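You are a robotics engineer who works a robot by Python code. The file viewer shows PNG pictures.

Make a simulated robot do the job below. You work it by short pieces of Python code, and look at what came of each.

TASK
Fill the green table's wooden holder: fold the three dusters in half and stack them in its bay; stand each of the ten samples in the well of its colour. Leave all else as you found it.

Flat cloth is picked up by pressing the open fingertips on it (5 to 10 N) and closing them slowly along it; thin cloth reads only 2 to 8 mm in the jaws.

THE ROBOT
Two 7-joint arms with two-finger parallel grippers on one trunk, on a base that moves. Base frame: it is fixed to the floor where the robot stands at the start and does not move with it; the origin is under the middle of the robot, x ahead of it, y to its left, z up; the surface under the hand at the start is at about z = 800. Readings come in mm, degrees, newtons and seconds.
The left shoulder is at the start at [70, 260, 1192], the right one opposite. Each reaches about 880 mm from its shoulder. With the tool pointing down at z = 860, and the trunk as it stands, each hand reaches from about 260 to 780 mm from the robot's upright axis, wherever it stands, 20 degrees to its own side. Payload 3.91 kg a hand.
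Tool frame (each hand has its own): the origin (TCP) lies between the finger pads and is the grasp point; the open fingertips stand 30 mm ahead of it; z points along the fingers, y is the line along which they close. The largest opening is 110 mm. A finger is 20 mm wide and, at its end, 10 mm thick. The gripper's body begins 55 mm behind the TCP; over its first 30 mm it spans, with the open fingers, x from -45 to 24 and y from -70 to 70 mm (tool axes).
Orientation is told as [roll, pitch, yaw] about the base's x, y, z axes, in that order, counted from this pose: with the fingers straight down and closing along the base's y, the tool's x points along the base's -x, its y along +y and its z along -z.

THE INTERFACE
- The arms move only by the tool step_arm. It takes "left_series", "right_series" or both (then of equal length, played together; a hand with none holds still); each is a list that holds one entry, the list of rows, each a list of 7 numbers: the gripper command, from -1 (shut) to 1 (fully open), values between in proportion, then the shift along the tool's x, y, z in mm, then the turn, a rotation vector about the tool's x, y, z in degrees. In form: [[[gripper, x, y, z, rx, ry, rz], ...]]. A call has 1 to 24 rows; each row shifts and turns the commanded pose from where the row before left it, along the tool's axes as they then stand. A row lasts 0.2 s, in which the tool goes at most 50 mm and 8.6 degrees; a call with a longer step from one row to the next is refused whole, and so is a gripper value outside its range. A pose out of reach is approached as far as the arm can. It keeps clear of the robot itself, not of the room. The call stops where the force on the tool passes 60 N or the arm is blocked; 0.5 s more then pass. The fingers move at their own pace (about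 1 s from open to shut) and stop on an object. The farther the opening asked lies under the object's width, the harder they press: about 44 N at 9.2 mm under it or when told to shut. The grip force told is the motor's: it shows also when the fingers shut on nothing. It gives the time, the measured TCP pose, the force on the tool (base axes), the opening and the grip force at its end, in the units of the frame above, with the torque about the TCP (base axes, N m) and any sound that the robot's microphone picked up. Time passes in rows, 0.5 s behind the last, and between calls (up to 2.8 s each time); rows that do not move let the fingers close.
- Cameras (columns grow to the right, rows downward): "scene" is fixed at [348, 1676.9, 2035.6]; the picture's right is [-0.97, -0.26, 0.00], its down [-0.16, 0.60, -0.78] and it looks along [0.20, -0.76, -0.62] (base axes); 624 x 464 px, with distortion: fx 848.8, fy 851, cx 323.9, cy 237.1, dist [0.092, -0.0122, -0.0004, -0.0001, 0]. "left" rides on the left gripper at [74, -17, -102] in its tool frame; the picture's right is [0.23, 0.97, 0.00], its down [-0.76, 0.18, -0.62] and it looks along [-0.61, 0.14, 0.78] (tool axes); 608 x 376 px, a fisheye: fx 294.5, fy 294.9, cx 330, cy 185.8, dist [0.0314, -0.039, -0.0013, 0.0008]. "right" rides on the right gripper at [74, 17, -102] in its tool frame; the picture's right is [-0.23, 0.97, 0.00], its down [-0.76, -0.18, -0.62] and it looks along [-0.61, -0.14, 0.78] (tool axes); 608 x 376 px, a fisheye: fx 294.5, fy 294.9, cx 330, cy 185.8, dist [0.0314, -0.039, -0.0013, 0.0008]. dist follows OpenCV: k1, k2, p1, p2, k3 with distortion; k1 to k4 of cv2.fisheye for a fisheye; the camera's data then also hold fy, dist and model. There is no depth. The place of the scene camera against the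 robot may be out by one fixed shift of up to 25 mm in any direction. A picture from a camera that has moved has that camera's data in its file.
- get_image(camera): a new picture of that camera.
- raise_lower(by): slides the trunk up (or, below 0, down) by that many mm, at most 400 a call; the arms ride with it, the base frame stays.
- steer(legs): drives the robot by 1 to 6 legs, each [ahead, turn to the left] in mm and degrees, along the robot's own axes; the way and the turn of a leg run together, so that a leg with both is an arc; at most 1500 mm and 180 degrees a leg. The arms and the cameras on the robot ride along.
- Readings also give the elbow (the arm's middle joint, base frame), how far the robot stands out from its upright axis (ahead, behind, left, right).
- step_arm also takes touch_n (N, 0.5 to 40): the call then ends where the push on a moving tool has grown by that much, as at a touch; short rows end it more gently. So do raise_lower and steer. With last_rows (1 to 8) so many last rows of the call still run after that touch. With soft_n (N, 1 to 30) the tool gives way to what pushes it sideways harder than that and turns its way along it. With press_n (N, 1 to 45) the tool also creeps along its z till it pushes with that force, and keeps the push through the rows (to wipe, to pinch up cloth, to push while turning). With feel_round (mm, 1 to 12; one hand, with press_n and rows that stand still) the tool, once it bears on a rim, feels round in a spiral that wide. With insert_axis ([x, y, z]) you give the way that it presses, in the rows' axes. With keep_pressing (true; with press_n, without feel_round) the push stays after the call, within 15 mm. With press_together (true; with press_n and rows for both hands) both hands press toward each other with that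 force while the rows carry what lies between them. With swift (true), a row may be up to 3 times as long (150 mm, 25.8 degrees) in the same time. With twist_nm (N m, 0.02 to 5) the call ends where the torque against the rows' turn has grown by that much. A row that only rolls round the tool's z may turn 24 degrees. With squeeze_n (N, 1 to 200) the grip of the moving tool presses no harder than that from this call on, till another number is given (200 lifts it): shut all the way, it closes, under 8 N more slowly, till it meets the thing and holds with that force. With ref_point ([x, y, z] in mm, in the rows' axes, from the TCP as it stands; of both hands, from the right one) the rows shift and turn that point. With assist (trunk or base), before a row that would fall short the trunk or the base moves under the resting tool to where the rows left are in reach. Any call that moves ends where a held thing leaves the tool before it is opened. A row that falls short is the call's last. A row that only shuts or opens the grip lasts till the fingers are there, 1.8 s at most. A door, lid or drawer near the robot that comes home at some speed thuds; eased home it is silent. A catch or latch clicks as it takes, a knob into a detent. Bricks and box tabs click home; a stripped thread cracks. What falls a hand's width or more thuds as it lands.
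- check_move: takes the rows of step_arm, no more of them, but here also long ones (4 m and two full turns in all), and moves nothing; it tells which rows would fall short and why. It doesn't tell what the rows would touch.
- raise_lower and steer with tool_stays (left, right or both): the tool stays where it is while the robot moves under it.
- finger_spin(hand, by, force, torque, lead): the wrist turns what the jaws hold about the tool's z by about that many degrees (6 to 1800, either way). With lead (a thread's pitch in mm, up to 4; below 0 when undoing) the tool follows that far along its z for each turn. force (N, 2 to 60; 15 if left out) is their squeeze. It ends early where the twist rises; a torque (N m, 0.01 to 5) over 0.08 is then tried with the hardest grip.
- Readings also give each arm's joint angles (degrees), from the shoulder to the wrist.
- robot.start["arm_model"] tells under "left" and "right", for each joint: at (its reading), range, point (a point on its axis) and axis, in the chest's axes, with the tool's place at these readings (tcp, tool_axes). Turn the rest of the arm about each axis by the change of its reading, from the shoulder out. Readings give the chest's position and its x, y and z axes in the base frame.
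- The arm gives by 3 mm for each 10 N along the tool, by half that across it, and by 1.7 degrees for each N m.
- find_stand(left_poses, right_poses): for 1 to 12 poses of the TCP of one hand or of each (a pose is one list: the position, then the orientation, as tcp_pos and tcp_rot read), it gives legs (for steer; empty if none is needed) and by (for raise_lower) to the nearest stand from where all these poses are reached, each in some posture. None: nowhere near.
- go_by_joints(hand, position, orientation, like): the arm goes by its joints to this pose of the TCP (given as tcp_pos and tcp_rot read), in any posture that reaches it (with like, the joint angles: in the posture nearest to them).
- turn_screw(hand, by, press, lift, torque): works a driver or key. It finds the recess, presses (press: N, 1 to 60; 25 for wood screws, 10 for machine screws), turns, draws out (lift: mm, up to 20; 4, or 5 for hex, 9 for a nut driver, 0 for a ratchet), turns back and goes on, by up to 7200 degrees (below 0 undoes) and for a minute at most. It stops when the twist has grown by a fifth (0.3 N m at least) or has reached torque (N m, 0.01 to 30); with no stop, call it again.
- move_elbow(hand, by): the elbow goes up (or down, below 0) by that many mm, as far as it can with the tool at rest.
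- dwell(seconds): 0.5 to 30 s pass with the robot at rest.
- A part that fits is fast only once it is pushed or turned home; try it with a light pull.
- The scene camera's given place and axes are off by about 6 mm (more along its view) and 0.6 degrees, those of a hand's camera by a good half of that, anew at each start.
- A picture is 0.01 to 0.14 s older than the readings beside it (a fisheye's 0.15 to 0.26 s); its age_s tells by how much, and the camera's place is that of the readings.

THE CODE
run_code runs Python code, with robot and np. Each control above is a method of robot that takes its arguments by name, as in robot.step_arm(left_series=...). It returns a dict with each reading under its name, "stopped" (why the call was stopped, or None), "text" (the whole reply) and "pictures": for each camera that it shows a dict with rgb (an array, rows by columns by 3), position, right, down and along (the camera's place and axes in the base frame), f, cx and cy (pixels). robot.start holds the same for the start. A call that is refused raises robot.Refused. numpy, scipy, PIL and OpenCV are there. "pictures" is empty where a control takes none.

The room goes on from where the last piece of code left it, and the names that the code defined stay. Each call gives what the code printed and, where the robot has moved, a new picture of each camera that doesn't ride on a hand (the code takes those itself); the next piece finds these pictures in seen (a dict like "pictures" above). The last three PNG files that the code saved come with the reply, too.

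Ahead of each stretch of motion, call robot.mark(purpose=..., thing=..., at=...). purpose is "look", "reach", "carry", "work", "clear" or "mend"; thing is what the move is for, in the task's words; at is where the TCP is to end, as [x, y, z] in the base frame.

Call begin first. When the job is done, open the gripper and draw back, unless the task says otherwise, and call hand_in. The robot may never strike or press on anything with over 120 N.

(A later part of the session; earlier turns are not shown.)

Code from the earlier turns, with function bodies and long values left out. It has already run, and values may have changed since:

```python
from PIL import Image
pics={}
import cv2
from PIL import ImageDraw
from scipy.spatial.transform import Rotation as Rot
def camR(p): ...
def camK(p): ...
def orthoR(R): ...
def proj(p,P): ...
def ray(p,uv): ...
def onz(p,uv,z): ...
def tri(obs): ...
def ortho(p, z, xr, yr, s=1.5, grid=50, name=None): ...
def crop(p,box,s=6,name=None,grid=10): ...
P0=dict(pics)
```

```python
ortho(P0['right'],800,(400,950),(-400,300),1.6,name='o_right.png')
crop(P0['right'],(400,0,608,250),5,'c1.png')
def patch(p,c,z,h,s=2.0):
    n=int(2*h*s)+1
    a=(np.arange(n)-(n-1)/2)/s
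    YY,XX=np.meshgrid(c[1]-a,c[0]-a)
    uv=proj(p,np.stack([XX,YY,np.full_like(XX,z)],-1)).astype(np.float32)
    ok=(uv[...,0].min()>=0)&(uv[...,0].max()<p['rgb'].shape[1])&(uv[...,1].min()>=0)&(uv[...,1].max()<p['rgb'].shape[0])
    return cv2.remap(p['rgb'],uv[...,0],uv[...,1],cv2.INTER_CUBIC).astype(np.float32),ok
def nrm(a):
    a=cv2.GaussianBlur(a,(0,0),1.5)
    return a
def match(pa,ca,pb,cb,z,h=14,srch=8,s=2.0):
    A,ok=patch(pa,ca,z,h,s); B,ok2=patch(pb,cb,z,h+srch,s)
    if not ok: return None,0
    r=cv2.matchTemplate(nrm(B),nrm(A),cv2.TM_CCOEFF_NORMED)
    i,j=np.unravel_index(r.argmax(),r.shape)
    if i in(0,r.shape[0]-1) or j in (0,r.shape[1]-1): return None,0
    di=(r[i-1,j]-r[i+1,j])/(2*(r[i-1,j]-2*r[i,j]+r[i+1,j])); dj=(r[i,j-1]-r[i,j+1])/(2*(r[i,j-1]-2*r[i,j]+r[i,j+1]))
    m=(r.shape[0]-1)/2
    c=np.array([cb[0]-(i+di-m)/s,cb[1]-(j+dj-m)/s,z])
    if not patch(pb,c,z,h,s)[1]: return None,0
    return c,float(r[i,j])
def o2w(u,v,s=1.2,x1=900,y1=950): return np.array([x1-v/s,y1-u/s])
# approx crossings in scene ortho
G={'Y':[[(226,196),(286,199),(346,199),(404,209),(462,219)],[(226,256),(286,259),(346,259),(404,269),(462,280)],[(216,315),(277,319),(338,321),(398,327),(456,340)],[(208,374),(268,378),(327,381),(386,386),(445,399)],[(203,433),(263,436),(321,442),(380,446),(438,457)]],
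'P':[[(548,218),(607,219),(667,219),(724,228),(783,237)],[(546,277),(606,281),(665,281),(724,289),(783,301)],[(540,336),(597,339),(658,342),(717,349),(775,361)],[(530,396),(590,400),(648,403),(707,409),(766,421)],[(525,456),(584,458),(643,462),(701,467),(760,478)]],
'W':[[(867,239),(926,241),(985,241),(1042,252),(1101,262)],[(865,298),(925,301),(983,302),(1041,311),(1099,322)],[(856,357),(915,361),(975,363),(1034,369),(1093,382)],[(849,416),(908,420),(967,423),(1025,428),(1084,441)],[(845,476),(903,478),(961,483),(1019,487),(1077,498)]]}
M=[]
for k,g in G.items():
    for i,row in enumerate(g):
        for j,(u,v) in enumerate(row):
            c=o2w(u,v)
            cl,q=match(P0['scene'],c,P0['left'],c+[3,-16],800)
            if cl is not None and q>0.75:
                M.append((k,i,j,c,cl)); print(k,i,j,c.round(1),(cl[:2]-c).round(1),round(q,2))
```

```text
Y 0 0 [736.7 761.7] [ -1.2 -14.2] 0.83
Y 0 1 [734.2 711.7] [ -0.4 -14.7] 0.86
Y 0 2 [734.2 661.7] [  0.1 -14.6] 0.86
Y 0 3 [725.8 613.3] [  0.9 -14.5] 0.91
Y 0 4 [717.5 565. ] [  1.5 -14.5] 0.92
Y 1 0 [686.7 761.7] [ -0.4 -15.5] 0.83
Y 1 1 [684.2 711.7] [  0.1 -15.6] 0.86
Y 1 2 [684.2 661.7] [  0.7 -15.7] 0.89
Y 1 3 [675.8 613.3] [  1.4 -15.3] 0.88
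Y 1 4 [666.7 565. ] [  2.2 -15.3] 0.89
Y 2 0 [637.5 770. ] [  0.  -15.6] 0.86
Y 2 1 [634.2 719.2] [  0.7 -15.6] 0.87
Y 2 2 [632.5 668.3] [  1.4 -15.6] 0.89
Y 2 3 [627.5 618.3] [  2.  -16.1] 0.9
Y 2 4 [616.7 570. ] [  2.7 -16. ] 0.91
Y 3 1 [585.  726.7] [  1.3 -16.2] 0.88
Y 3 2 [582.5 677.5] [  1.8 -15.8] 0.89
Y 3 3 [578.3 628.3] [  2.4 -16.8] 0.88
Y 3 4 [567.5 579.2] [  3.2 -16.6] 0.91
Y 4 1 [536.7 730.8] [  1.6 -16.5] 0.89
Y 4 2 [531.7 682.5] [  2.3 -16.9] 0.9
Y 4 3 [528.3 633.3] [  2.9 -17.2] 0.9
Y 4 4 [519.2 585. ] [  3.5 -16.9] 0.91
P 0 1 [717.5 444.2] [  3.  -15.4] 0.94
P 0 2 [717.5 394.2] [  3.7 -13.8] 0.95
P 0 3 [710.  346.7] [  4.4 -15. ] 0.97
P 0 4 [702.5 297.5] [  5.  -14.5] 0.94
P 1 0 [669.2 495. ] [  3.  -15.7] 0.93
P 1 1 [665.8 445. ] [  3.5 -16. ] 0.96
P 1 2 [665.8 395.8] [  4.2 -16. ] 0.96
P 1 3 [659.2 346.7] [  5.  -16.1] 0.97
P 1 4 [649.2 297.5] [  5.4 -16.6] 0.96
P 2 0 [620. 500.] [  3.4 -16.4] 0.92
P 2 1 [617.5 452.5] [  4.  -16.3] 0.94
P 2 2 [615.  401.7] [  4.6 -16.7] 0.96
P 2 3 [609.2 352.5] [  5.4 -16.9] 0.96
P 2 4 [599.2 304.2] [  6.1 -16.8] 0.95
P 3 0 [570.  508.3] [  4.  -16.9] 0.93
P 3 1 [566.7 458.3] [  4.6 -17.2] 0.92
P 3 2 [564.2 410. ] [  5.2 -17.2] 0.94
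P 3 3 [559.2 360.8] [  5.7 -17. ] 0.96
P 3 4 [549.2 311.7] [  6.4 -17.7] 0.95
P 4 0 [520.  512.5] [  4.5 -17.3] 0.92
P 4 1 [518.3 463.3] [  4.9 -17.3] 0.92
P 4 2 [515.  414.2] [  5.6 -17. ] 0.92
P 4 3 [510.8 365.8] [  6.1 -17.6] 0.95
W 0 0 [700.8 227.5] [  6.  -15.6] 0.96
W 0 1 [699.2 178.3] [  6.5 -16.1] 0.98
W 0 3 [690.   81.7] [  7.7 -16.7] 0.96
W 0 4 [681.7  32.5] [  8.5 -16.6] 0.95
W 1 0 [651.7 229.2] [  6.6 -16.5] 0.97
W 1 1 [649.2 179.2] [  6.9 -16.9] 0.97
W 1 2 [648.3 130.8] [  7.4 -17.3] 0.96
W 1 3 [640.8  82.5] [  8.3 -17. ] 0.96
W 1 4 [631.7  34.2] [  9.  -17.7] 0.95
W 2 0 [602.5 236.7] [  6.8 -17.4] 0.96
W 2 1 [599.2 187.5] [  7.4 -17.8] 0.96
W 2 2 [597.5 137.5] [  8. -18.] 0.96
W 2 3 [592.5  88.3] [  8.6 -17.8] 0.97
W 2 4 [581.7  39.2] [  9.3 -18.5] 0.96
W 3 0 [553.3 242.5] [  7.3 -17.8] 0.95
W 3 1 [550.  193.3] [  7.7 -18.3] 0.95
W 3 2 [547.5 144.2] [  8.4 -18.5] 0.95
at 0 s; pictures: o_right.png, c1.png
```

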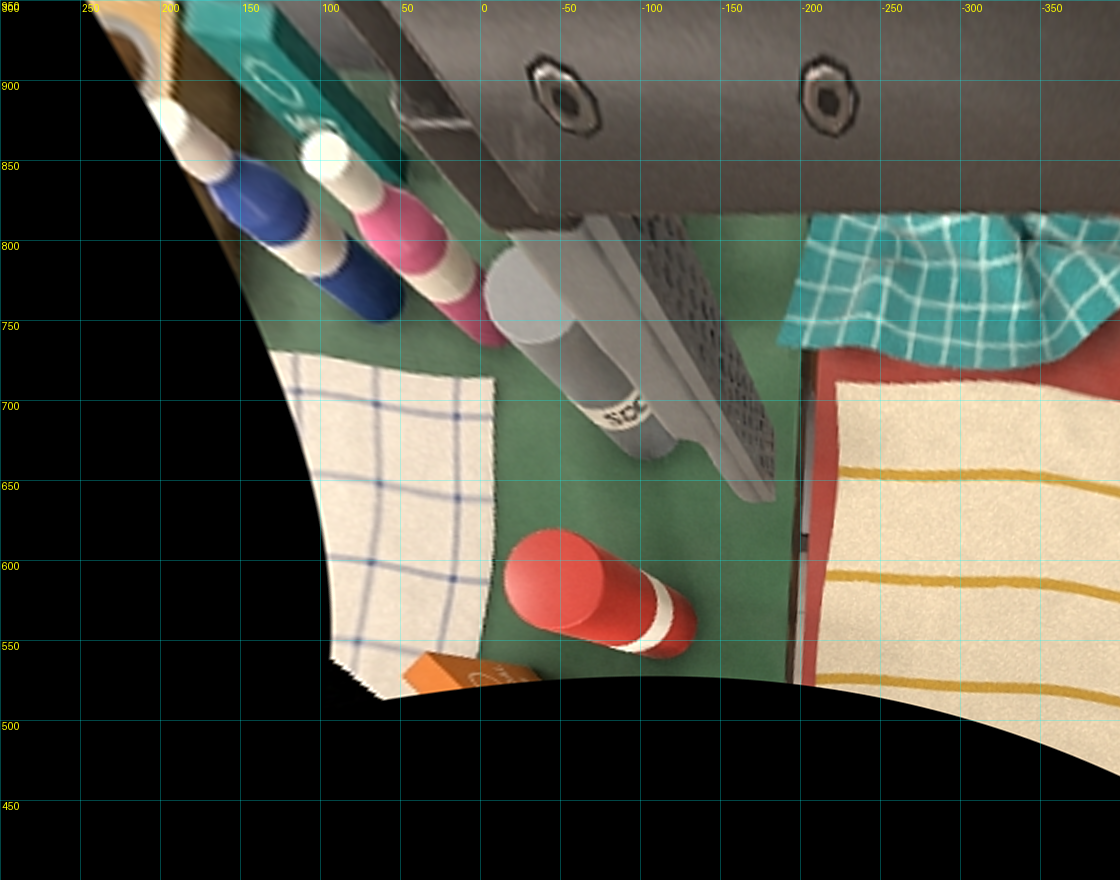

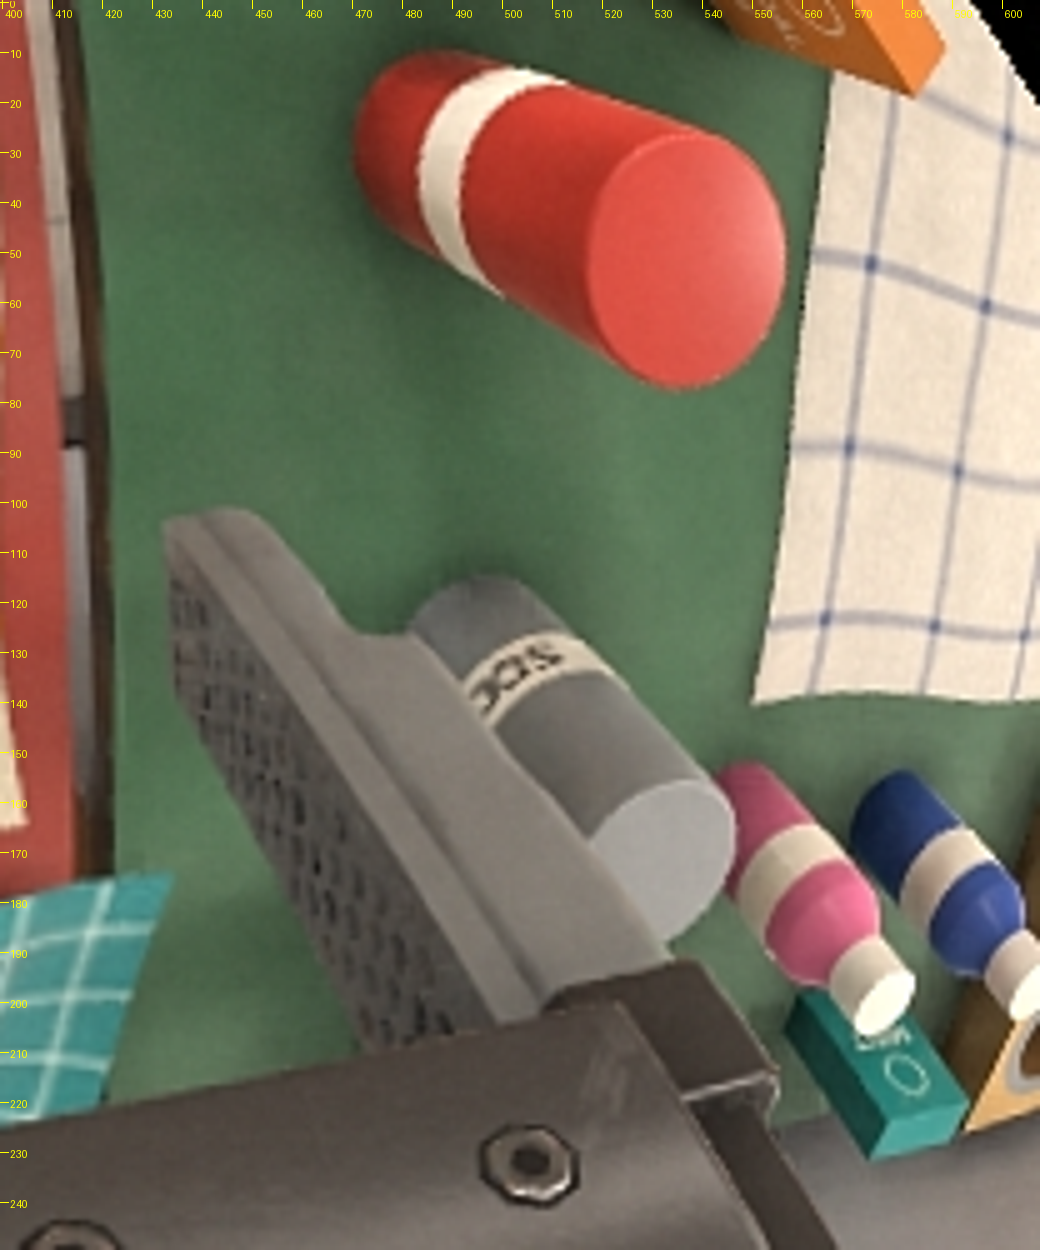

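```python
from scipy.optimize import least_squares
from scipy.sparse import lil_matrix
CAL={'scene':np.zeros(6),'left':np.zeros(6),'right':np.zeros(6)}
for c in P0: P0[c]['cam']=c
def corr(p,x=None):
    x=CAL[p['cam']] if x is None else x
    R=orthoR(camR(p)); q=dict(p)
    q['position']=np.array(p['position'],float)+R.T@x[:3]
    R2=Rot.from_rotvec(np.radians(x[3:6])).as_matrix().T@R
    q['right'],q['down'],q['along']=R2
    return q
PIC={'s0':P0['scene'],'l0':P0['left'],'r0':P0['right']}
OBS=[] # (landmark, pic, uv, sigma)
LM={}; LZ={}
for k,i,j,c,cl in M:
    n=f'{k}{i}{j}'; LM[n]=cl.copy(); LZ[n]='cloth'
    OBS.append((n,'s0',proj(P0['scene'],np.r_[c,800]),0.25)); OBS.append((n,'l0',proj(P0['left'],cl),0.3))
    if k=='W' and j>=3:
        cr,q=match(P0['left'],cl,P0['right'],cl,800,h=10,srch=6)
        if cr is not None and q>0.8:
            print(n,(cr-cl).round(1),q); OBS.append((n,'r0',proj(P0['right'],cr),0.3))
def addlm(n,obs,plane=None,sig=0.6):
    global OBS
    OBS=[o for o in OBS if o[0]!=n]
    X,e=tri([(corr(PIC[k]),uv) for k,uv in obs]); LM[n]=X
    if plane: LZ[n]=plane
    for k,uv in obs: OBS.append((n,k,np.array(uv,float),sig))
addlm('redtop',[('s0',(428.3,159.6)),('l0',(62.7,29.3)),('r0',(536.2,51.5))])
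addlm('pinktop',[('s0',(344.3,171.8)),('l0',(126,153)),('r0',(576,199.7))])
addlm('h_fr',[('s0',(330.8,228.0)),('l0',(235.3,145.3))],'holder')
addlm('bay_fl',[('s0',(220.2,427.7)),('l0',(545.8,225.8))])
addlm('w_white',[('s0',(309.3,233.9)),('l0',(257.3,171.3))],'holder')
addlm('w_black',[('s0',(299.6,251.0)),('l0',(298.6,180.5))],'holder')
addlm('w_teal',[('s0',(289.3,269.2)),('l0',(339,189.8))],'holder')
addlm('w_purple',[('s0',(278.6,288.0)),('l0',(377,198.4))],'holder')
addlm('w_orange',[('s0',(267.2,307.8)),('l0',(411.8,206.3))],'holder')
PLZ={'cloth':801.,'holder':835.}
def bundle(verbose=True,zprior={}):
    names=[n for n in LM if any(o[0]==n for o in OBS)]; ix={n:i for i,n in enumerate(names)}
    pn=[k for k in PIC if PIC[k]['cam']!='scene' and any(o[1]==k for o in OBS)]; pix={k:i for i,k in enumerate(pn)}
    cams=['scene','left','right']; pl=list(PLZ)
    o1=18; o2=o1+len(pl); o3=o2+6*len(pn)
    x0=np.concatenate([CAL[c] for c in cams]+[[PLZ[k] for k in pl]]+[np.zeros(6*len(pn))]+[LM[n] for n in names])
    by={}
    for n,k,uv,s in OBS: by.setdefault(k,[]).append((ix[n],uv,s))
    by={k:(np.array([a[0] for a in v]),np.array([a[1] for a in v]),np.array([a[2] for a in v])) for k,v in by.items()}
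    zi=np.array([ix[n] for n in names if n in LZ]); zp=np.array([pl.index(LZ[n]) for n in names if n in LZ])
    def f(x,split=False):
        X=x[o3:].reshape(-1,3); r=[]; d={}
        for k,(ii,uv,s) in by.items():
            p=PIC[k]; ci=cams.index(p['cam']); xx=x[6*ci:6*ci+6].copy()
            if k in pix: xx+=x[o2+6*pix[k]:o2+6*pix[k]+6]
            e=(proj(corr(p,xx),X[ii])-uv); d[k]=(ii,e); r.append((e/s[:,None]).ravel())
        if split: return d
        r.append(x[0:6]/[14,14,14,.5,.5,.5]); r.append(x[6:12]/[2,2,2.5,.25,.25,.25]); r.append(x[12:18]/[2,2,2.5,.25,.25,.25])
        r.append((x[o2:o3].reshape(-1,6)/[.5,.5,.5,.08,.08,.08]).ravel())
        r.append((X[zi,2]-x[o1:o2][zp])/0.3)
        r.append(np.array([(x[o1+pl.index(k)]-v[0])/v[1] for k,v in zprior.items()]))
        return np.concatenate(r)
    s=least_squares(f,x0,loss='soft_l1',f_scale=2,x_scale='jac',max_nfev=30)
    x=s.x
    for i,c in enumerate(cams): CAL[c]=x[6*i:6*i+6].copy()
    for i,k in enumerate(pl): PLZ[k]=x[o1+i]
    for n in names: LM[n]=x[o3+3*ix[n]:o3+3*ix[n]+3].copy()
    for k in pn: PIC[k]['dx']=x[o2+6*pix[k]:o2+6*pix[k]+6].copy()
    if verbose:
        print({c:CAL[c].round(2).tolist() for c in cams},{k:round(v,1) for k,v in PLZ.items()})
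        for k,(ii,e) in f(x,True).items():
            m=np.linalg.norm(e,axis=1); print(k,len(ii),'rms',round(float(np.sqrt((m**2).mean())),2),'worst',names[ii[m.argmax()]],m.max().round(2), PIC[k].get('dx',np.zeros(0)).round(2))
bundle()
for n in LM:
    if n[0] not in 'YPW': print(n,LM[n].round(1))
S=corr(PIC['s0'])
zb=LM['bay_fl'][2]
for n,uv,z in [('bay_bl',(134.7,405.5),zb),('bay_br',(204,302.3),zb),('bay_fr',(279,321.5),zb),('h_br',(264.3,214.5),PLZ['holder']),('bay_in_bl',(137.5,404.6),zb),('bay_in_fl',(218,426),zb),('in_br',(206.3,307),PLZ['holder']),('in_fr',(274,323.4),PLZ['holder']),('tab_bl',(132.5,424),799),('tab_br',(311,152),799),('bay_fl_bot',(221.5,443),799),('leg',(437,399),0),
  ('grey',(275.7,227.2),PLZ['holder']),('red',(265.3,243.4),PLZ['holder']),('pink',(254.2,261),PLZ['holder']),('green',(242.5,279.6),PLZ['holder']),('blue',(230.3,299),PLZ['holder'])]:
    print(n,onz(S,uv,z).round(1))
ortho(S,PLZ['holder'],(730,990),(100,820),2,name='o1.png')
ortho(S,PLZ['cloth'],(430,800),(-40,820),1.8,name='o2.png')
```

```text
W03 [-0.3 -0.6  0. ] 0.9851300120353699
W04 [-0.4 -1.7  0. ] 0.9867741465568542
W13 [-1.4 -1.   0. ] 0.9934163689613342
W14 [-1.5 -1.9  0. ] 0.9932301640510559
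W23 [-2.4 -0.6  0. ] 0.9887452721595764
W24 [-2.5 -1.9  0. ] 0.9919553995132446
{'scene': [0.02, 9.02, 7.41, 0.55, -0.1, -0.65], 'left': [0.33, 0.31, -3.4, -0.1, -0.14, -0.02], 'right': [0.1, -0.13, 3.02, 0.0, -0.17, 0.07]} {'cloth': np.float64(798.1), 'holder': np.float64(825.5)}
s0 72 rms 0.21 worst w_black 0.79 []
l0 72 rms 0.16 worst w_orange 0.58 [ 0.02  0.02 -0.11 -0.01 -0.01 -0.  ]
r0 8 rms 0.11 worst pinktop 0.28 [ 0.01 -0.01  0.1   0.   -0.02  0.01]
redtop [ 562.2 -115.1  884.9]
pinktop [750.7 -11.4 880.9]
h_fr [742.2 146.8 825.5]
bay_fl [774.8 776.9 839.1]
w_white [783.  183.9 825.5]
w_black [786.3 250.2 825.5]
w_teal [790.1 316.6 825.5]
w_purple [793.6 382.5 825.5]
w_orange [797.2 448.2 825.5]
bay_bl [940.9 770.2 839.1]
bay_br [924.3 480.4 839.1]
bay_fr [757.9 493.  839.1]
h_br [908.6 138.7 825.5]
bay_in_bl [937.  767.  839.1]
bay_in_fl [780.  774.4 839.1]
in_br [920.9 479.  825.5]
in_fr [770.7 487.5 825.5]
tab_bl [945.7 780.3 799. ]
tab_br [ 890.4 -199.9  799. ]
bay_fl_bot [774.8 777.9 799. ]
leg [ 468.1 -148.9    0. ]
grey [867.2 178.8 825.5]
red [871.1 243.4 825.5]
pink [874.7 309.9 825.5]
green [878.3 376.5 825.5]
blue [881.8 442.3 825.5]
at 0 s; pictures: o1.png, o2.png
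```

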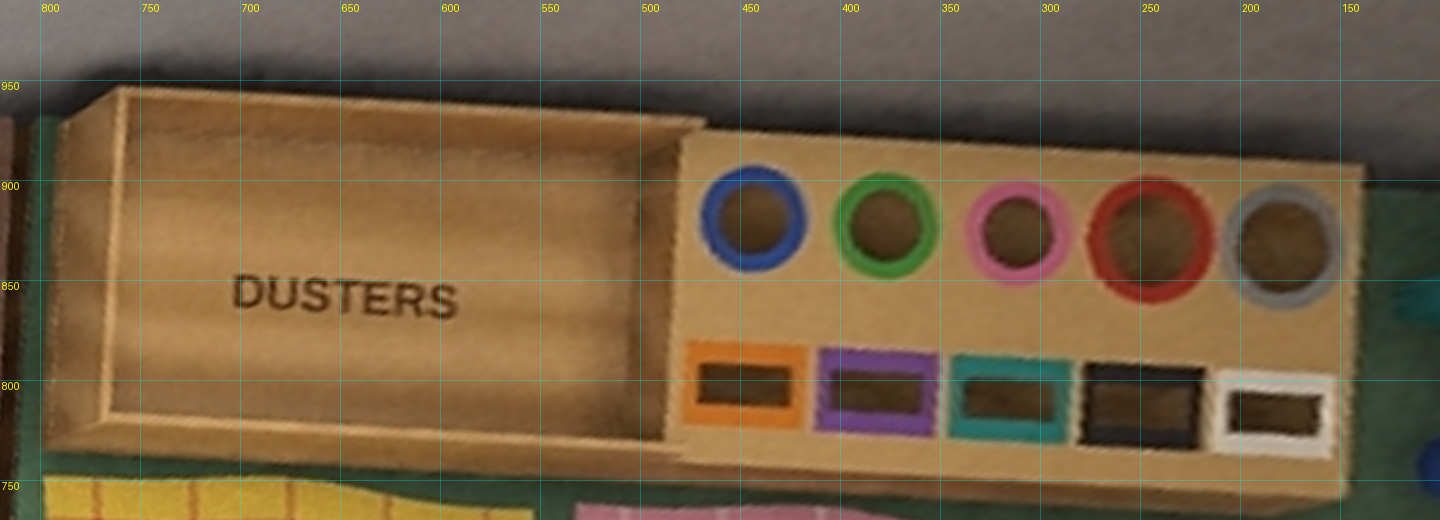

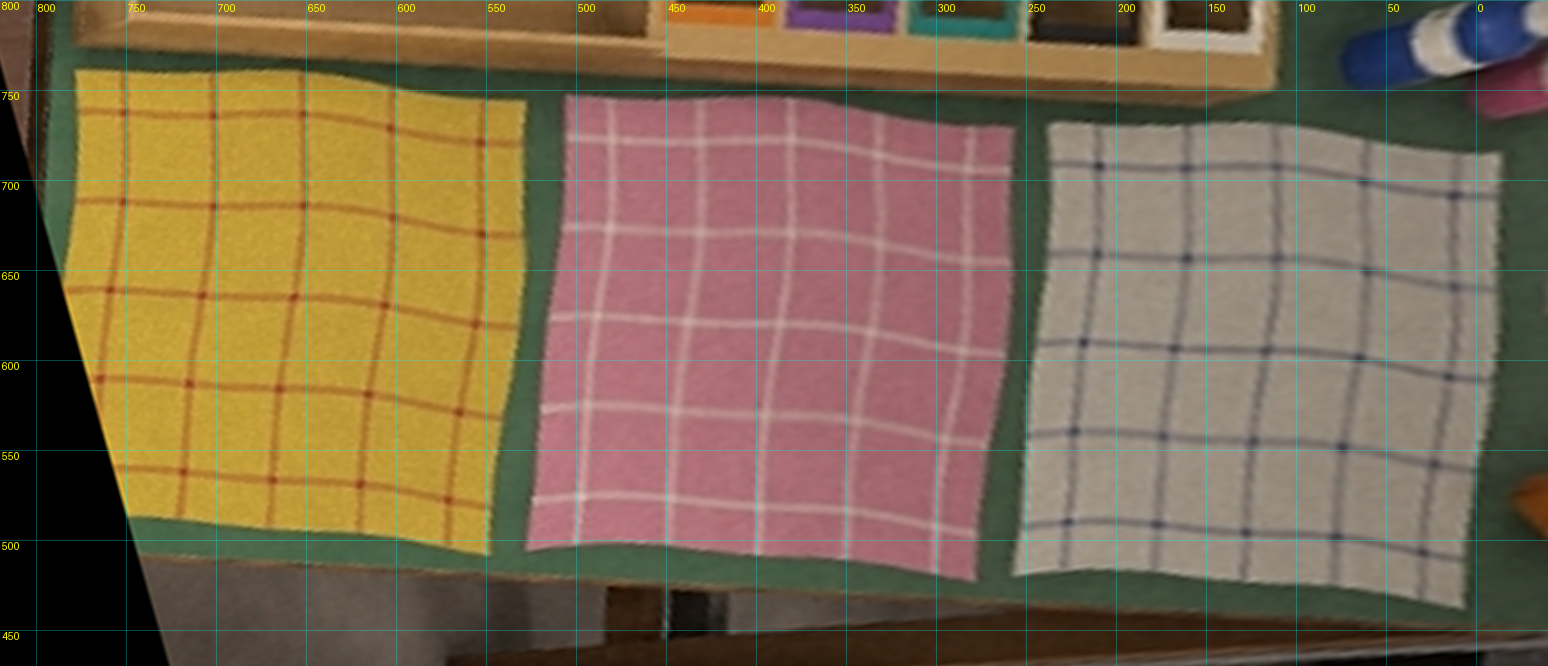

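```python
R0=np.diag([-1.,1.,-1.])
def rpy2R(a): return Rot.from_euler('xyz',a,degrees=True).as_matrix()@R0
def R2rpy(R): return Rot.from_matrix(R@R0.T).as_euler('xyz',degrees=True)
def Rax(ax,d): return Rot.from_rotvec(np.radians(d)*np.asarray(ax,float)/np.linalg.norm(ax)).as_matrix()
TA=-3.1
U=np.array([np.cos(np.radians(TA)),np.sin(np.radians(TA)),0]); V=np.array([-U[1],U[0],0]); Z=np.array([0,0,1.])
def W(u,v,z): return u*U+v*V+z*Z
def uvz(P): P=np.asarray(P,float); return np.array([P@U,P@V,P[2]])
def Rtool(yaw,tilt=0):  # yaw against the table, tilt: fingers point toward the wall
    return Rax(V,-tilt)@Rax(Z,TA+yaw)@R0
print(Rtool(-90,30)[:,2])
AM=robot.start['arm_model']
def fk(side,q,full=False):
    m=AM[side]; R=np.eye(3); t=np.zeros(3); pts=[];axs=[]
    for i in range(7):
        a=np.array(m['axis'][i]); p=np.array(m['point'][i])
        pts.append(R@p+t); axs.append(R@a)
        Ri=Rax(a,q[i]-m['at'][i]); t=t+R@(p-Ri@p); R=R@Ri
    P=R@np.array(m['tcp'])+t; RR=R@orthoR(np.array(m['tool_axes']).T)
    return (P,RR,np.array(pts),np.array(axs)) if full else (P,RR)
def ik(side,P,R,q0,it=60):
    m=AM[side]; lo,hi=np.array(m['range']).T; q=np.array(q0,float); mid=(lo+hi)/2
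    for k in range(it):
        p,r,pts,axs=fk(side,q,True)
        e=np.r_[P-p,200*Rot.from_matrix(R@r.T).as_rotvec()]
        J=np.r_[np.cross(axs,p-pts).T,200*axs.T]
        Jp=J.T@np.linalg.inv(J@J.T+100*np.eye(6))
        g=-((q-mid)/((hi-lo)/2))**5*0.15
        dq=Jp@e+(np.eye(7)-Jp@J)@g*(k<it-10)
        dq*=min(1,0.3/max(1e-9,np.abs(dq).max()))
        q=np.clip(q+np.degrees(dq),lo+2,hi-2)
    p,r=fk(side,q)
    return q,np.linalg.norm(P-p),np.degrees(np.linalg.norm(Rot.from_matrix(R@r.T).as_rotvec()))
def tochest(st,P,R):
    x,y,h,zc=st; Rz=Rax(Z,h)
    return Rz.T@(P-np.array([x,y,zc])),Rz.T@R
# duster midlines from the crossings
for k in 'YPW':
    for j in range(5):
        print(k,j,[uvz(LM[f'{k}{i}{j}'])[:2].round(1).tolist() if f'{k}{i}{j}' in LM else None for i in range(5)])
# finger outline in tool frame (left), on plane x=+10
Lc=corr(PIC['l0']); Rl=rpy2R(robot.start['left_tcp_rot']); Pl=np.array(robot.start['left_tcp_pos'])
def toolpt(p,uv,Pt,Rt,ax,val):
    o=Rt.T@(p['position']-Pt); d=Rt.T@ray(p,uv)[0]; return o+d*(val-o[ax])/d[ax]
for uv in [(228,104),(218,101),(212,102),(196,123),(181,125.5),(160,150),(136,183),(167,195)]:
    print(uv,toolpt(Lc,uv,Pl,Rl,0,10).round(1))
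for uv in [(110,232),(532,300),(255/2,370/2),(100,230),(80,340),(551,370)]:
    print('body',uv,toolpt(Lc,uv,Pl,Rl,0,24).round(1))
```

```text
[ 0.49926834 -0.02703941 -0.8660254 ]
Y 0 [[696.0, 790.7], [646.3, 787.2], [596.8, 792.4], None, None]
Y 1 [[696.9, 740.1], [647.1, 736.7], [596.8, 741.1], [547.3, 745.3], [498.8, 746.4]]
Y 2 [[700.2, 689.8], [650.5, 686.2], [598.5, 689.8], [548.0, 695.8], [497.0, 697.3]]
Y 3 [[695.2, 640.6], [645.3, 637.1], [596.8, 638.9], [547.1, 645.6], [496.8, 647.4]]
Y 4 [[690.0, 591.3], [639.3, 587.8], [589.1, 589.5], [539.5, 595.4], [490.8, 598.2]]
P 0 [None, [646.5, 517.1], [597.1, 518.8], [546.6, 523.9], [496.4, 524.9]]
P 1 [[698.2, 468.8], [646.5, 466.2], [597.7, 470.8], [546.6, 473.1], [497.8, 475.2]]
P 2 [[701.3, 419.3], [649.7, 416.5], [598.5, 418.9], [547.2, 424.1], [497.7, 425.6]]
P 3 [[697.2, 370.0], [646.4, 366.3], [596.0, 368.7], [545.3, 374.3], [496.6, 376.1]]
P 4 [[692.9, 320.3], [639.5, 315.7], [589.1, 319.4], [538.6, 323.4], None]
W 0 [[696.0, 248.5], [646.8, 246.7], [596.9, 250.8], [547.3, 253.6], None]
W 1 [[697.6, 198.2], [647.4, 195.5], [596.9, 200.5], [547.1, 203.3], None]
W 2 [None, [649.8, 146.2], [598.5, 149.6], [547.9, 153.2], None]
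W 3 [[694.8, 99.2], [645.6, 97.0], [596.6, 99.7], None, None]
W 4 [[689.8, 49.0], [639.6, 47.0], [589.0, 48.6], None, None]
(228, 104) [ 10.  -55.9  29.3]
(218, 101) [ 10.  -61.9  30.9]
(212, 102) [ 10.  -64.4  28.7]
(196, 123) [ 10.  -63.8   5.3]
(181, 125.5) [ 10.  -69.4   1.2]
(160, 150) [ 10.  -69.7 -18.8]
(136, 183) [ 10.  -69.4 -39.2]
(167, 195) [ 10.  -56.  -41.5]
body (110, 232) [ 24.  -56.7 -70.6]
body (532, 300) [ 24.   52.8 -74.2]
body (127.5, 185.0) [ 24.  -60.4 -54.7]
body (100, 230) [ 24.  -59.6 -70.9]
body (80, 340) [ 24.  -51.9 -96.9]
body (551, 370) [ 24.   50.9 -96.7]
at 0 s; pictures: none, as the robot has not moved
```

```python
def tip2tcp(T,R): return T-30*R[:,2]
HS=85
def pair(u,vc,z,tilt,hs=HS):
    RL=Rtool(-90,tilt); RR=Rtool(90,tilt)
    return {'left':(tip2tcp(W(u,vc+hs,z),RL),RL),'right':(tip2tcp(W(u,vc-hs,z),RR),RR)}
def evalstand(u,v,h,zc,poses,show=True):
    p=W(u,v,0); st=(p[0],p[1],TA+h,zc)
    for name,pp in poses.items():
        s=name+': '
        for side in pp:
            q0=np.array(AM[side]['at']); 
            if len(pp)==2: q0[6]=60
            q,e,a=ik(side,*tochest(st,*pp[side]),q0)
            el=fk(side,q,True)[2][3]
            s+=f"{side[0]} e={e:.0f},{a:.0f} q={q.round().astype(int).tolist()} el={el.round().astype(int).tolist()} | "
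        print(s)
PS={'Y':pair(597,692,799,0),'P':pair(597,421,799,0),'W':pair(597,151,799,0),'b1':pair(870,672,960,35),'b2':pair(778,672,812,22)}
for st in [(200,460,0,1192),(200,460,15,1192),(200,460,-25,1192),(200,520,0,1192)]:
    print(st); evalstand(*st,PS)
def plist(pp,side): return [list(map(float,np.r_[p[side][0],R2rpy(p[side][1])])) for p in pp]
for ks in [['Y','b1','b2'],['Y','P','b1','b2'],['Y','P','W','b1','b2']]:
    pp=[PS[k] for k in ks]
    r=robot.find_stand(left_poses=plist(pp,'left'),right_poses=plist(pp,'right')); print(ks,r['text'])
```

```text
(200, 460, 0, 1192)
Y: l e=0,0 q=[89, 49, -113, 124, -70, -13, 73] el=[339, 528, -14] | r e=29,3 q=[86, -21, -107, 75, -74, 1, 100] el=[411, -97, -32] | 
P: l e=0,0 q=[92, 3, -114, 112, -67, -7, 107] el=[449, 253, -1] | r e=0,0 q=[92, 15, -116, 120, -67, -11, 102] el=[442, -333, -2] | 
W: l e=148,14 q=[82, -21, -104, 55, -79, 0, 91] el=[408, 96, -56] | r e=0,0 q=[88, 61, -109, 120, -72, -12, 57] el=[276, -578, -19] | 
b1: l e=0,0 q=[99, 42, -101, 99, -64, -23, 54] el=[369, 490, 42] | r e=17,1 q=[95, -21, -96, 45, -74, -23, 66] el=[411, -96, 28] | 
b2: l e=0,0 q=[83, 44, -101, 103, -63, -27, 55] el=[362, 499, -40] | r e=3,0 q=[81, -21, -99, 52, -74, -24, 72] el=[407, -96, -58] | 
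(200, 460, 15, 1192)
Y: l e=0,0 q=[91, 28, -114, 110, -68, -7, 65] el=[417, 413, -5] | r e=0,0 q=[90, -8, -111, 94, -69, -1, 117] el=[440, -178, -10] | 
P: l e=0,0 q=[91, -12, -112, 96, -68, -2, 92] el=[434, 155, -7] | r e=0,0 q=[91, 31, -118, 134, -69, -18, 114] el=[408, -432, -10] | 
W: l e=282,27 q=[79, -21, -103, 51, -82, -3, 85] el=[404, 96, -73] | r e=0,0 q=[70, 86, -94, 129, -72, -16, 56] el=[121, -636, -21] | 
b1: l e=0,0 q=[96, 19, -98, 80, -60, -18, 43] el=[436, 355, 34] | r e=0,0 q=[105, -3, -113, 76, -73, -15, 94] el=[437, -214, 84] | 
b2: l e=0,0 q=[84, 22, -100, 86, -62, -21, 45] el=[430, 371, -46] | r e=0,0 q=[89, -3, -112, 79, -72, -18, 98] el=[446, -211, -16] | 
(200, 460, -25, 1192)
Y: l e=0,0 q=[62, 89, -92, 141, -70, -23, 73] el=[102, 638, -18] | r e=252,25 q=[78, -21, -102, 59, -82, -6, 81] el=[403, -96, -78] | 
P: l e=0,0 q=[91, 28, -119, 136, -68, -20, 129] el=[417, 412, -9] | r e=0,0 q=[91, -11, -112, 93, -68, -1, 79] el=[436, -160, -7] | 
W: l e=0,0 q=[90, -7, -111, 88, -69, 0, 120] el=[441, 184, -13] | r e=0,0 q=[91, 23, -113, 94, -67, -1, 46] el=[429, -382, -6] | 
b1: l e=0,0 q=[100, 83, -97, 122, -76, -28, 60] el=[148, 632, 11] | r e=341,27 q=[89, -21, -77, 30, -70, -39, 41] el=[412, -96, -2] | 
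b2: l e=0,0 q=[70, 83, -92, 124, -61, -34, 59] el=[143, 632, -28] | r e=305,24 q=[64, -21, -68, 33, -70, -58, 31] el=[382, -98, -141] | 
(200, 520, 0, 1192)
Y: l e=0,0 q=[91, 38, -115, 125, -69, -14, 84] el=[384, 474, -10] | r e=0,0 q=[90, -16, -111, 90, -69, 0, 106] el=[426, -130, -13] | 
P: l e=0,0 q=[91, -5, -113, 103, -67, -4, 108] el=[444, 196, -4] | r e=0,0 q=[91, 25, -116, 124, -68, -13, 96] el=[424, -397, -5] | 
W: l e=247,23 q=[82, -21, -107, 44, -78, 4, 89] el=[408, 97, -57] | r e=0,0 q=[85, 69, -106, 114, -72, -9, 44] el=[233, -602, -21] | 
b1: l e=0,0 q=[101, 33, -104, 99, -65, -24, 63] el=[397, 444, 56] | r e=0,0 q=[100, -12, -105, 65, -71, -18, 77] el=[429, -151, 57] | 
b2: l e=0,0 q=[86, 35, -105, 103, -65, -28, 65] el=[396, 451, -33] | r e=0,0 q=[86, -12, -106, 70, -71, -21, 82] el=[432, -154, -36] | 
['Y', 'b1', 'b2'] legs: [[0.0, 56.3], [540.8, 0.0], [0.0, -56.3]]
by: 0.0
['Y', 'P', 'b1', 'b2'] legs: [[0.0, 56.3], [540.8, 0.0], [0.0, -56.3]]
by: 0.0
['Y', 'P', 'W', 'b1', 'b2'] legs: None
by: None
at 0 s; pictures: scene
```

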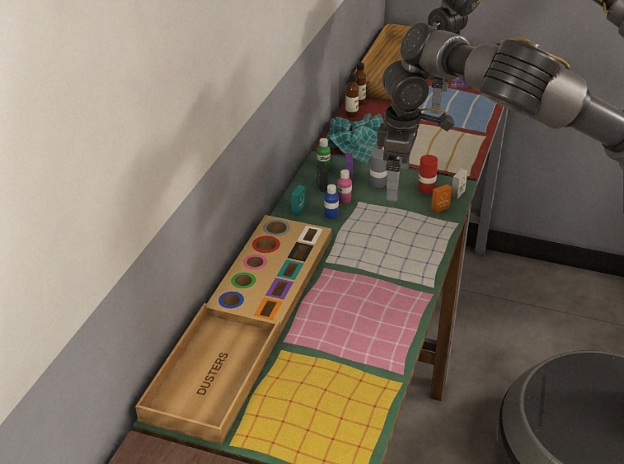

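```python
from scipy.interpolate import PchipInterpolator
ST=dict(robot.start); GR={'left':110.,'right':110.}; LOG=[]
def upd(r):
    for k,v in r.items():
        if k not in('pictures',): ST[k]=v
    return r
def pose(h): return np.array(ST[h+'_tcp_pos'],float),rpy2R(ST[h+'_tcp_rot'])
def tip(h):
    P,R=pose(h); return P+30*R[:,2]
def g(w): return float(np.clip(w/55-1,-1,1))
def show(r=None,hands=('left','right')):
    if r is not None and r.get('stopped'): print('STOPPED:',r['stopped'])
    for h in hands:
        print(h[0],'tip uvz',uvz(tip(h)).round(1),'rpy',ST[h+'_tcp_rot'],'F',ST[h+'_ft_force'],'w',ST[h+'_gripper_width'],'gf',ST[h+'_grip_force'],'q',np.round(ST[h+'_joint angles']).astype(int).tolist())
    if r is not None:
        for l in r['text'].split('\n'):
            if not any(l.startswith(k) for k in('time_s','left_','right_','trunk travel','robot x','stands out','chest')): print('  >',l)
def mkrows(ways,v=45,w=7.5,ease=True,n=None,start=None):
    # ways: {hand:[(P,R,opening or None),...]} same count for each hand
    D={}
    for h,wp in ways.items():
        P,R=start[h] if start else pose(h); Ps=[P];Rs=[R];Gs=[GR[h]]
        for a in wp: Ps.append(np.array(a[0],float)); Rs.append(a[1]); Gs.append(a[2] if len(a)>2 and a[2] is not None else Gs[-1])
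        D[h]=(np.array(Ps),Rs,np.array(Gs,float))
    m=len(Ps); vv=np.broadcast_to(v,(m-1,))
    seg=[max(max(np.linalg.norm(d[0][i+1]-d[0][i])/vv[i],np.degrees(Rot.from_matrix(d[1][i].T@d[1][i+1]).magnitude())/w,0.05) for d in D.values()) for i in range(m-1)]
    s=np.r_[0,np.cumsum(seg)]
    N=n or max(1,int(np.ceil(s[-1]+(1.0 if ease and s[-1]>1 else 0))))
    while True:
        t=np.arange(N+1)/N
        if ease and N>=3:
            wt=np.ones(N); wt[0]=wt[-1]=0.5; t=np.r_[0,np.cumsum(wt)]/wt.sum()
        t=t*s[-1]; out={}; ok=True; trace={}
        for h,(Ps,Rs,Gs) in D.items():
            rv=[np.zeros(3)]; Rm=Rs[len(Rs)//2]
            rv=np.array([Rot.from_matrix(Rm.T@r).as_rotvec() for r in Rs])
            B=np.array([U,V,Z])
            Pi=PchipInterpolator(s,Ps@B.T)(t)@B; Ri=[Rm@Rot.from_rotvec(x).as_matrix() for x in PchipInterpolator(s,rv)(t)]
            Gi=np.interp(t,s,Gs); rows=[]
            for i in range(N):
                d=Ri[i].T@(Pi[i+1]-Pi[i]); r=np.degrees(Rot.from_matrix(Ri[i].T@Ri[i+1]).as_rotvec())
                if np.linalg.norm(d)>49.5 or np.linalg.norm(r)>8.5: ok=False
                gi=Gs[min(len(Gs)-1,int(np.searchsorted(s,t[i+1]-1e-6)))]
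                rows.append([g(gi)]+[round(float(x),3) for x in np.r_[d,r]])
            out[h]=rows; trace[h]=(Pi,Ri)
        if ok: return out,trace
        N+=1
def send(rows,**kw):
    n=len(next(iter(rows.values()))); r=None
    for a in range(0,n,24):
        r=upd(robot.step_arm(**{h+'_series':[x[a:a+24]] for h,x in rows.items()},**kw))
        for h,x in rows.items(): GR[h]=(x[a:a+24][-1][0]+1)*55
        LOG.append(r['text'])
        if r['stopped']: break
    return r
def move(ways,v=45,w=7.5,ease=True,n=None,**kw):
    rows,tr=mkrows(ways,v,w,ease,n); return send(rows,**kw)
def check(ways,v=45,w=7.5):
    rows,tr=mkrows(ways,v,w); n=len(next(iter(rows.values())))
    if n>24: rows,tr=mkrows(ways,49,8.4,ease=False)
    print(n,'rows;',robot.check_move(**{h+'_series':[x[:24]] for h,x in rows.items()})['text'])
def snap(c,name=None):
    p=robot.get_image(camera=c)['pictures'][c]; p['cam']=c
    if c!='scene': p['tool']=pose(c)
    if name: PIC[name]=p
    return p
def sv(p,name,s=2):
    im=Image.fromarray(p['rgb']); im.resize((im.width*s,im.height*s),Image.LANCZOS).save(name)
def base(): return np.array(ST['robot x, y, heading'],float)
def fl(P): return [round(float(x),1) for x in P]
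goal=W(195,470,0); hg=TA+10
b=base()
def rel_to_now(P,R):
    Rz=Rax(Z,b[2]-hg); return Rz@(P-goal)+np.r_[b[:2],0],Rz@R
hov=pair(597,692,975,0)
ways={h:[rel_to_now(*hov[h])+(40,)] for h in hov}
check(ways)
rows,tr=mkrows(ways)
print([round(float(np.linalg.norm(a-b_)),0) for a,b_ in zip(tr['left'][0],tr['right'][0])])
d=goal[:2]-b[:2]; a1=np.degrees(np.arctan2(d[1],d[0])); legs=[[0,a1-b[2]],[float(np.linalg.norm(d)),0],[0,hg-a1]]; print(legs,ways['left'][0][0],ways['right'][0][0])
```

```text
15 rows; every row is in reach
[545.0, 531.0, 504.0, 477.0, 450.0, 423.0, 396.0, 369.0, 342.0, 315.0, 288.0, 262.0, 235.0, 209.0, 183.0, 170.0]
[[0, np.float64(64.40989913253213)], [505.05789463076985, 0], [0, np.float64(-57.209899132532136)]] [ 450.01406529  234.57421617 1005.        ] [ 419.61768872   67.31375972 1005.        ]
at 0 s; pictures: scene
```

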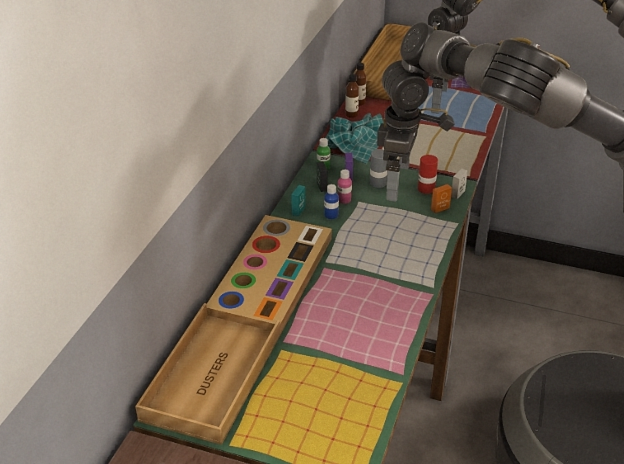

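```python
robot.mark(purpose='reach',thing='yellow duster',at=fl(pair(597,692,799,0)['left'][0]))
r=move(ways); show(r)
print(ways['left'][0][0]-pose('left')[0],ways['right'][0][0]-pose('right')[0],ST['chest position'],ST['stands out'])
sv(snap('left','l1'),'l.png'); sv(snap('right','r1'),'r.png'); sv(snap('scene','s1'),'s.png')
```

```text
l tip uvz [436.3 258.8 974.6] rpy [0.2, 0.1, -100.3] F [0.2, -0.1, 0.0] w 39.6 gf 0.1 q [124, 31, -125, 124, -62, 16, 77]
r tip uvz [415.   90.  975.6] rpy [0.2, 0.2, 79.8] F [-0.2, -0.1, 0.2] w 40.0 gf 0.0 q [118, -11, -108, 99, -62, 24, 121]
  > left joints allow a turn about the tool's z of: [250.0, -90.0]
  > right joints allow a turn about the tool's z of: [50.0, -160.0]
[ 0.51406529 -0.22578383  0.4       ] [ 0.21768872 -0.18624028 -0.6       ] [0.1, 0.0, 1191.0] [510.0, 280.0, 510.0, 330.0]
at 4 s; pictures: scene, l.png, r.png, s.png
```

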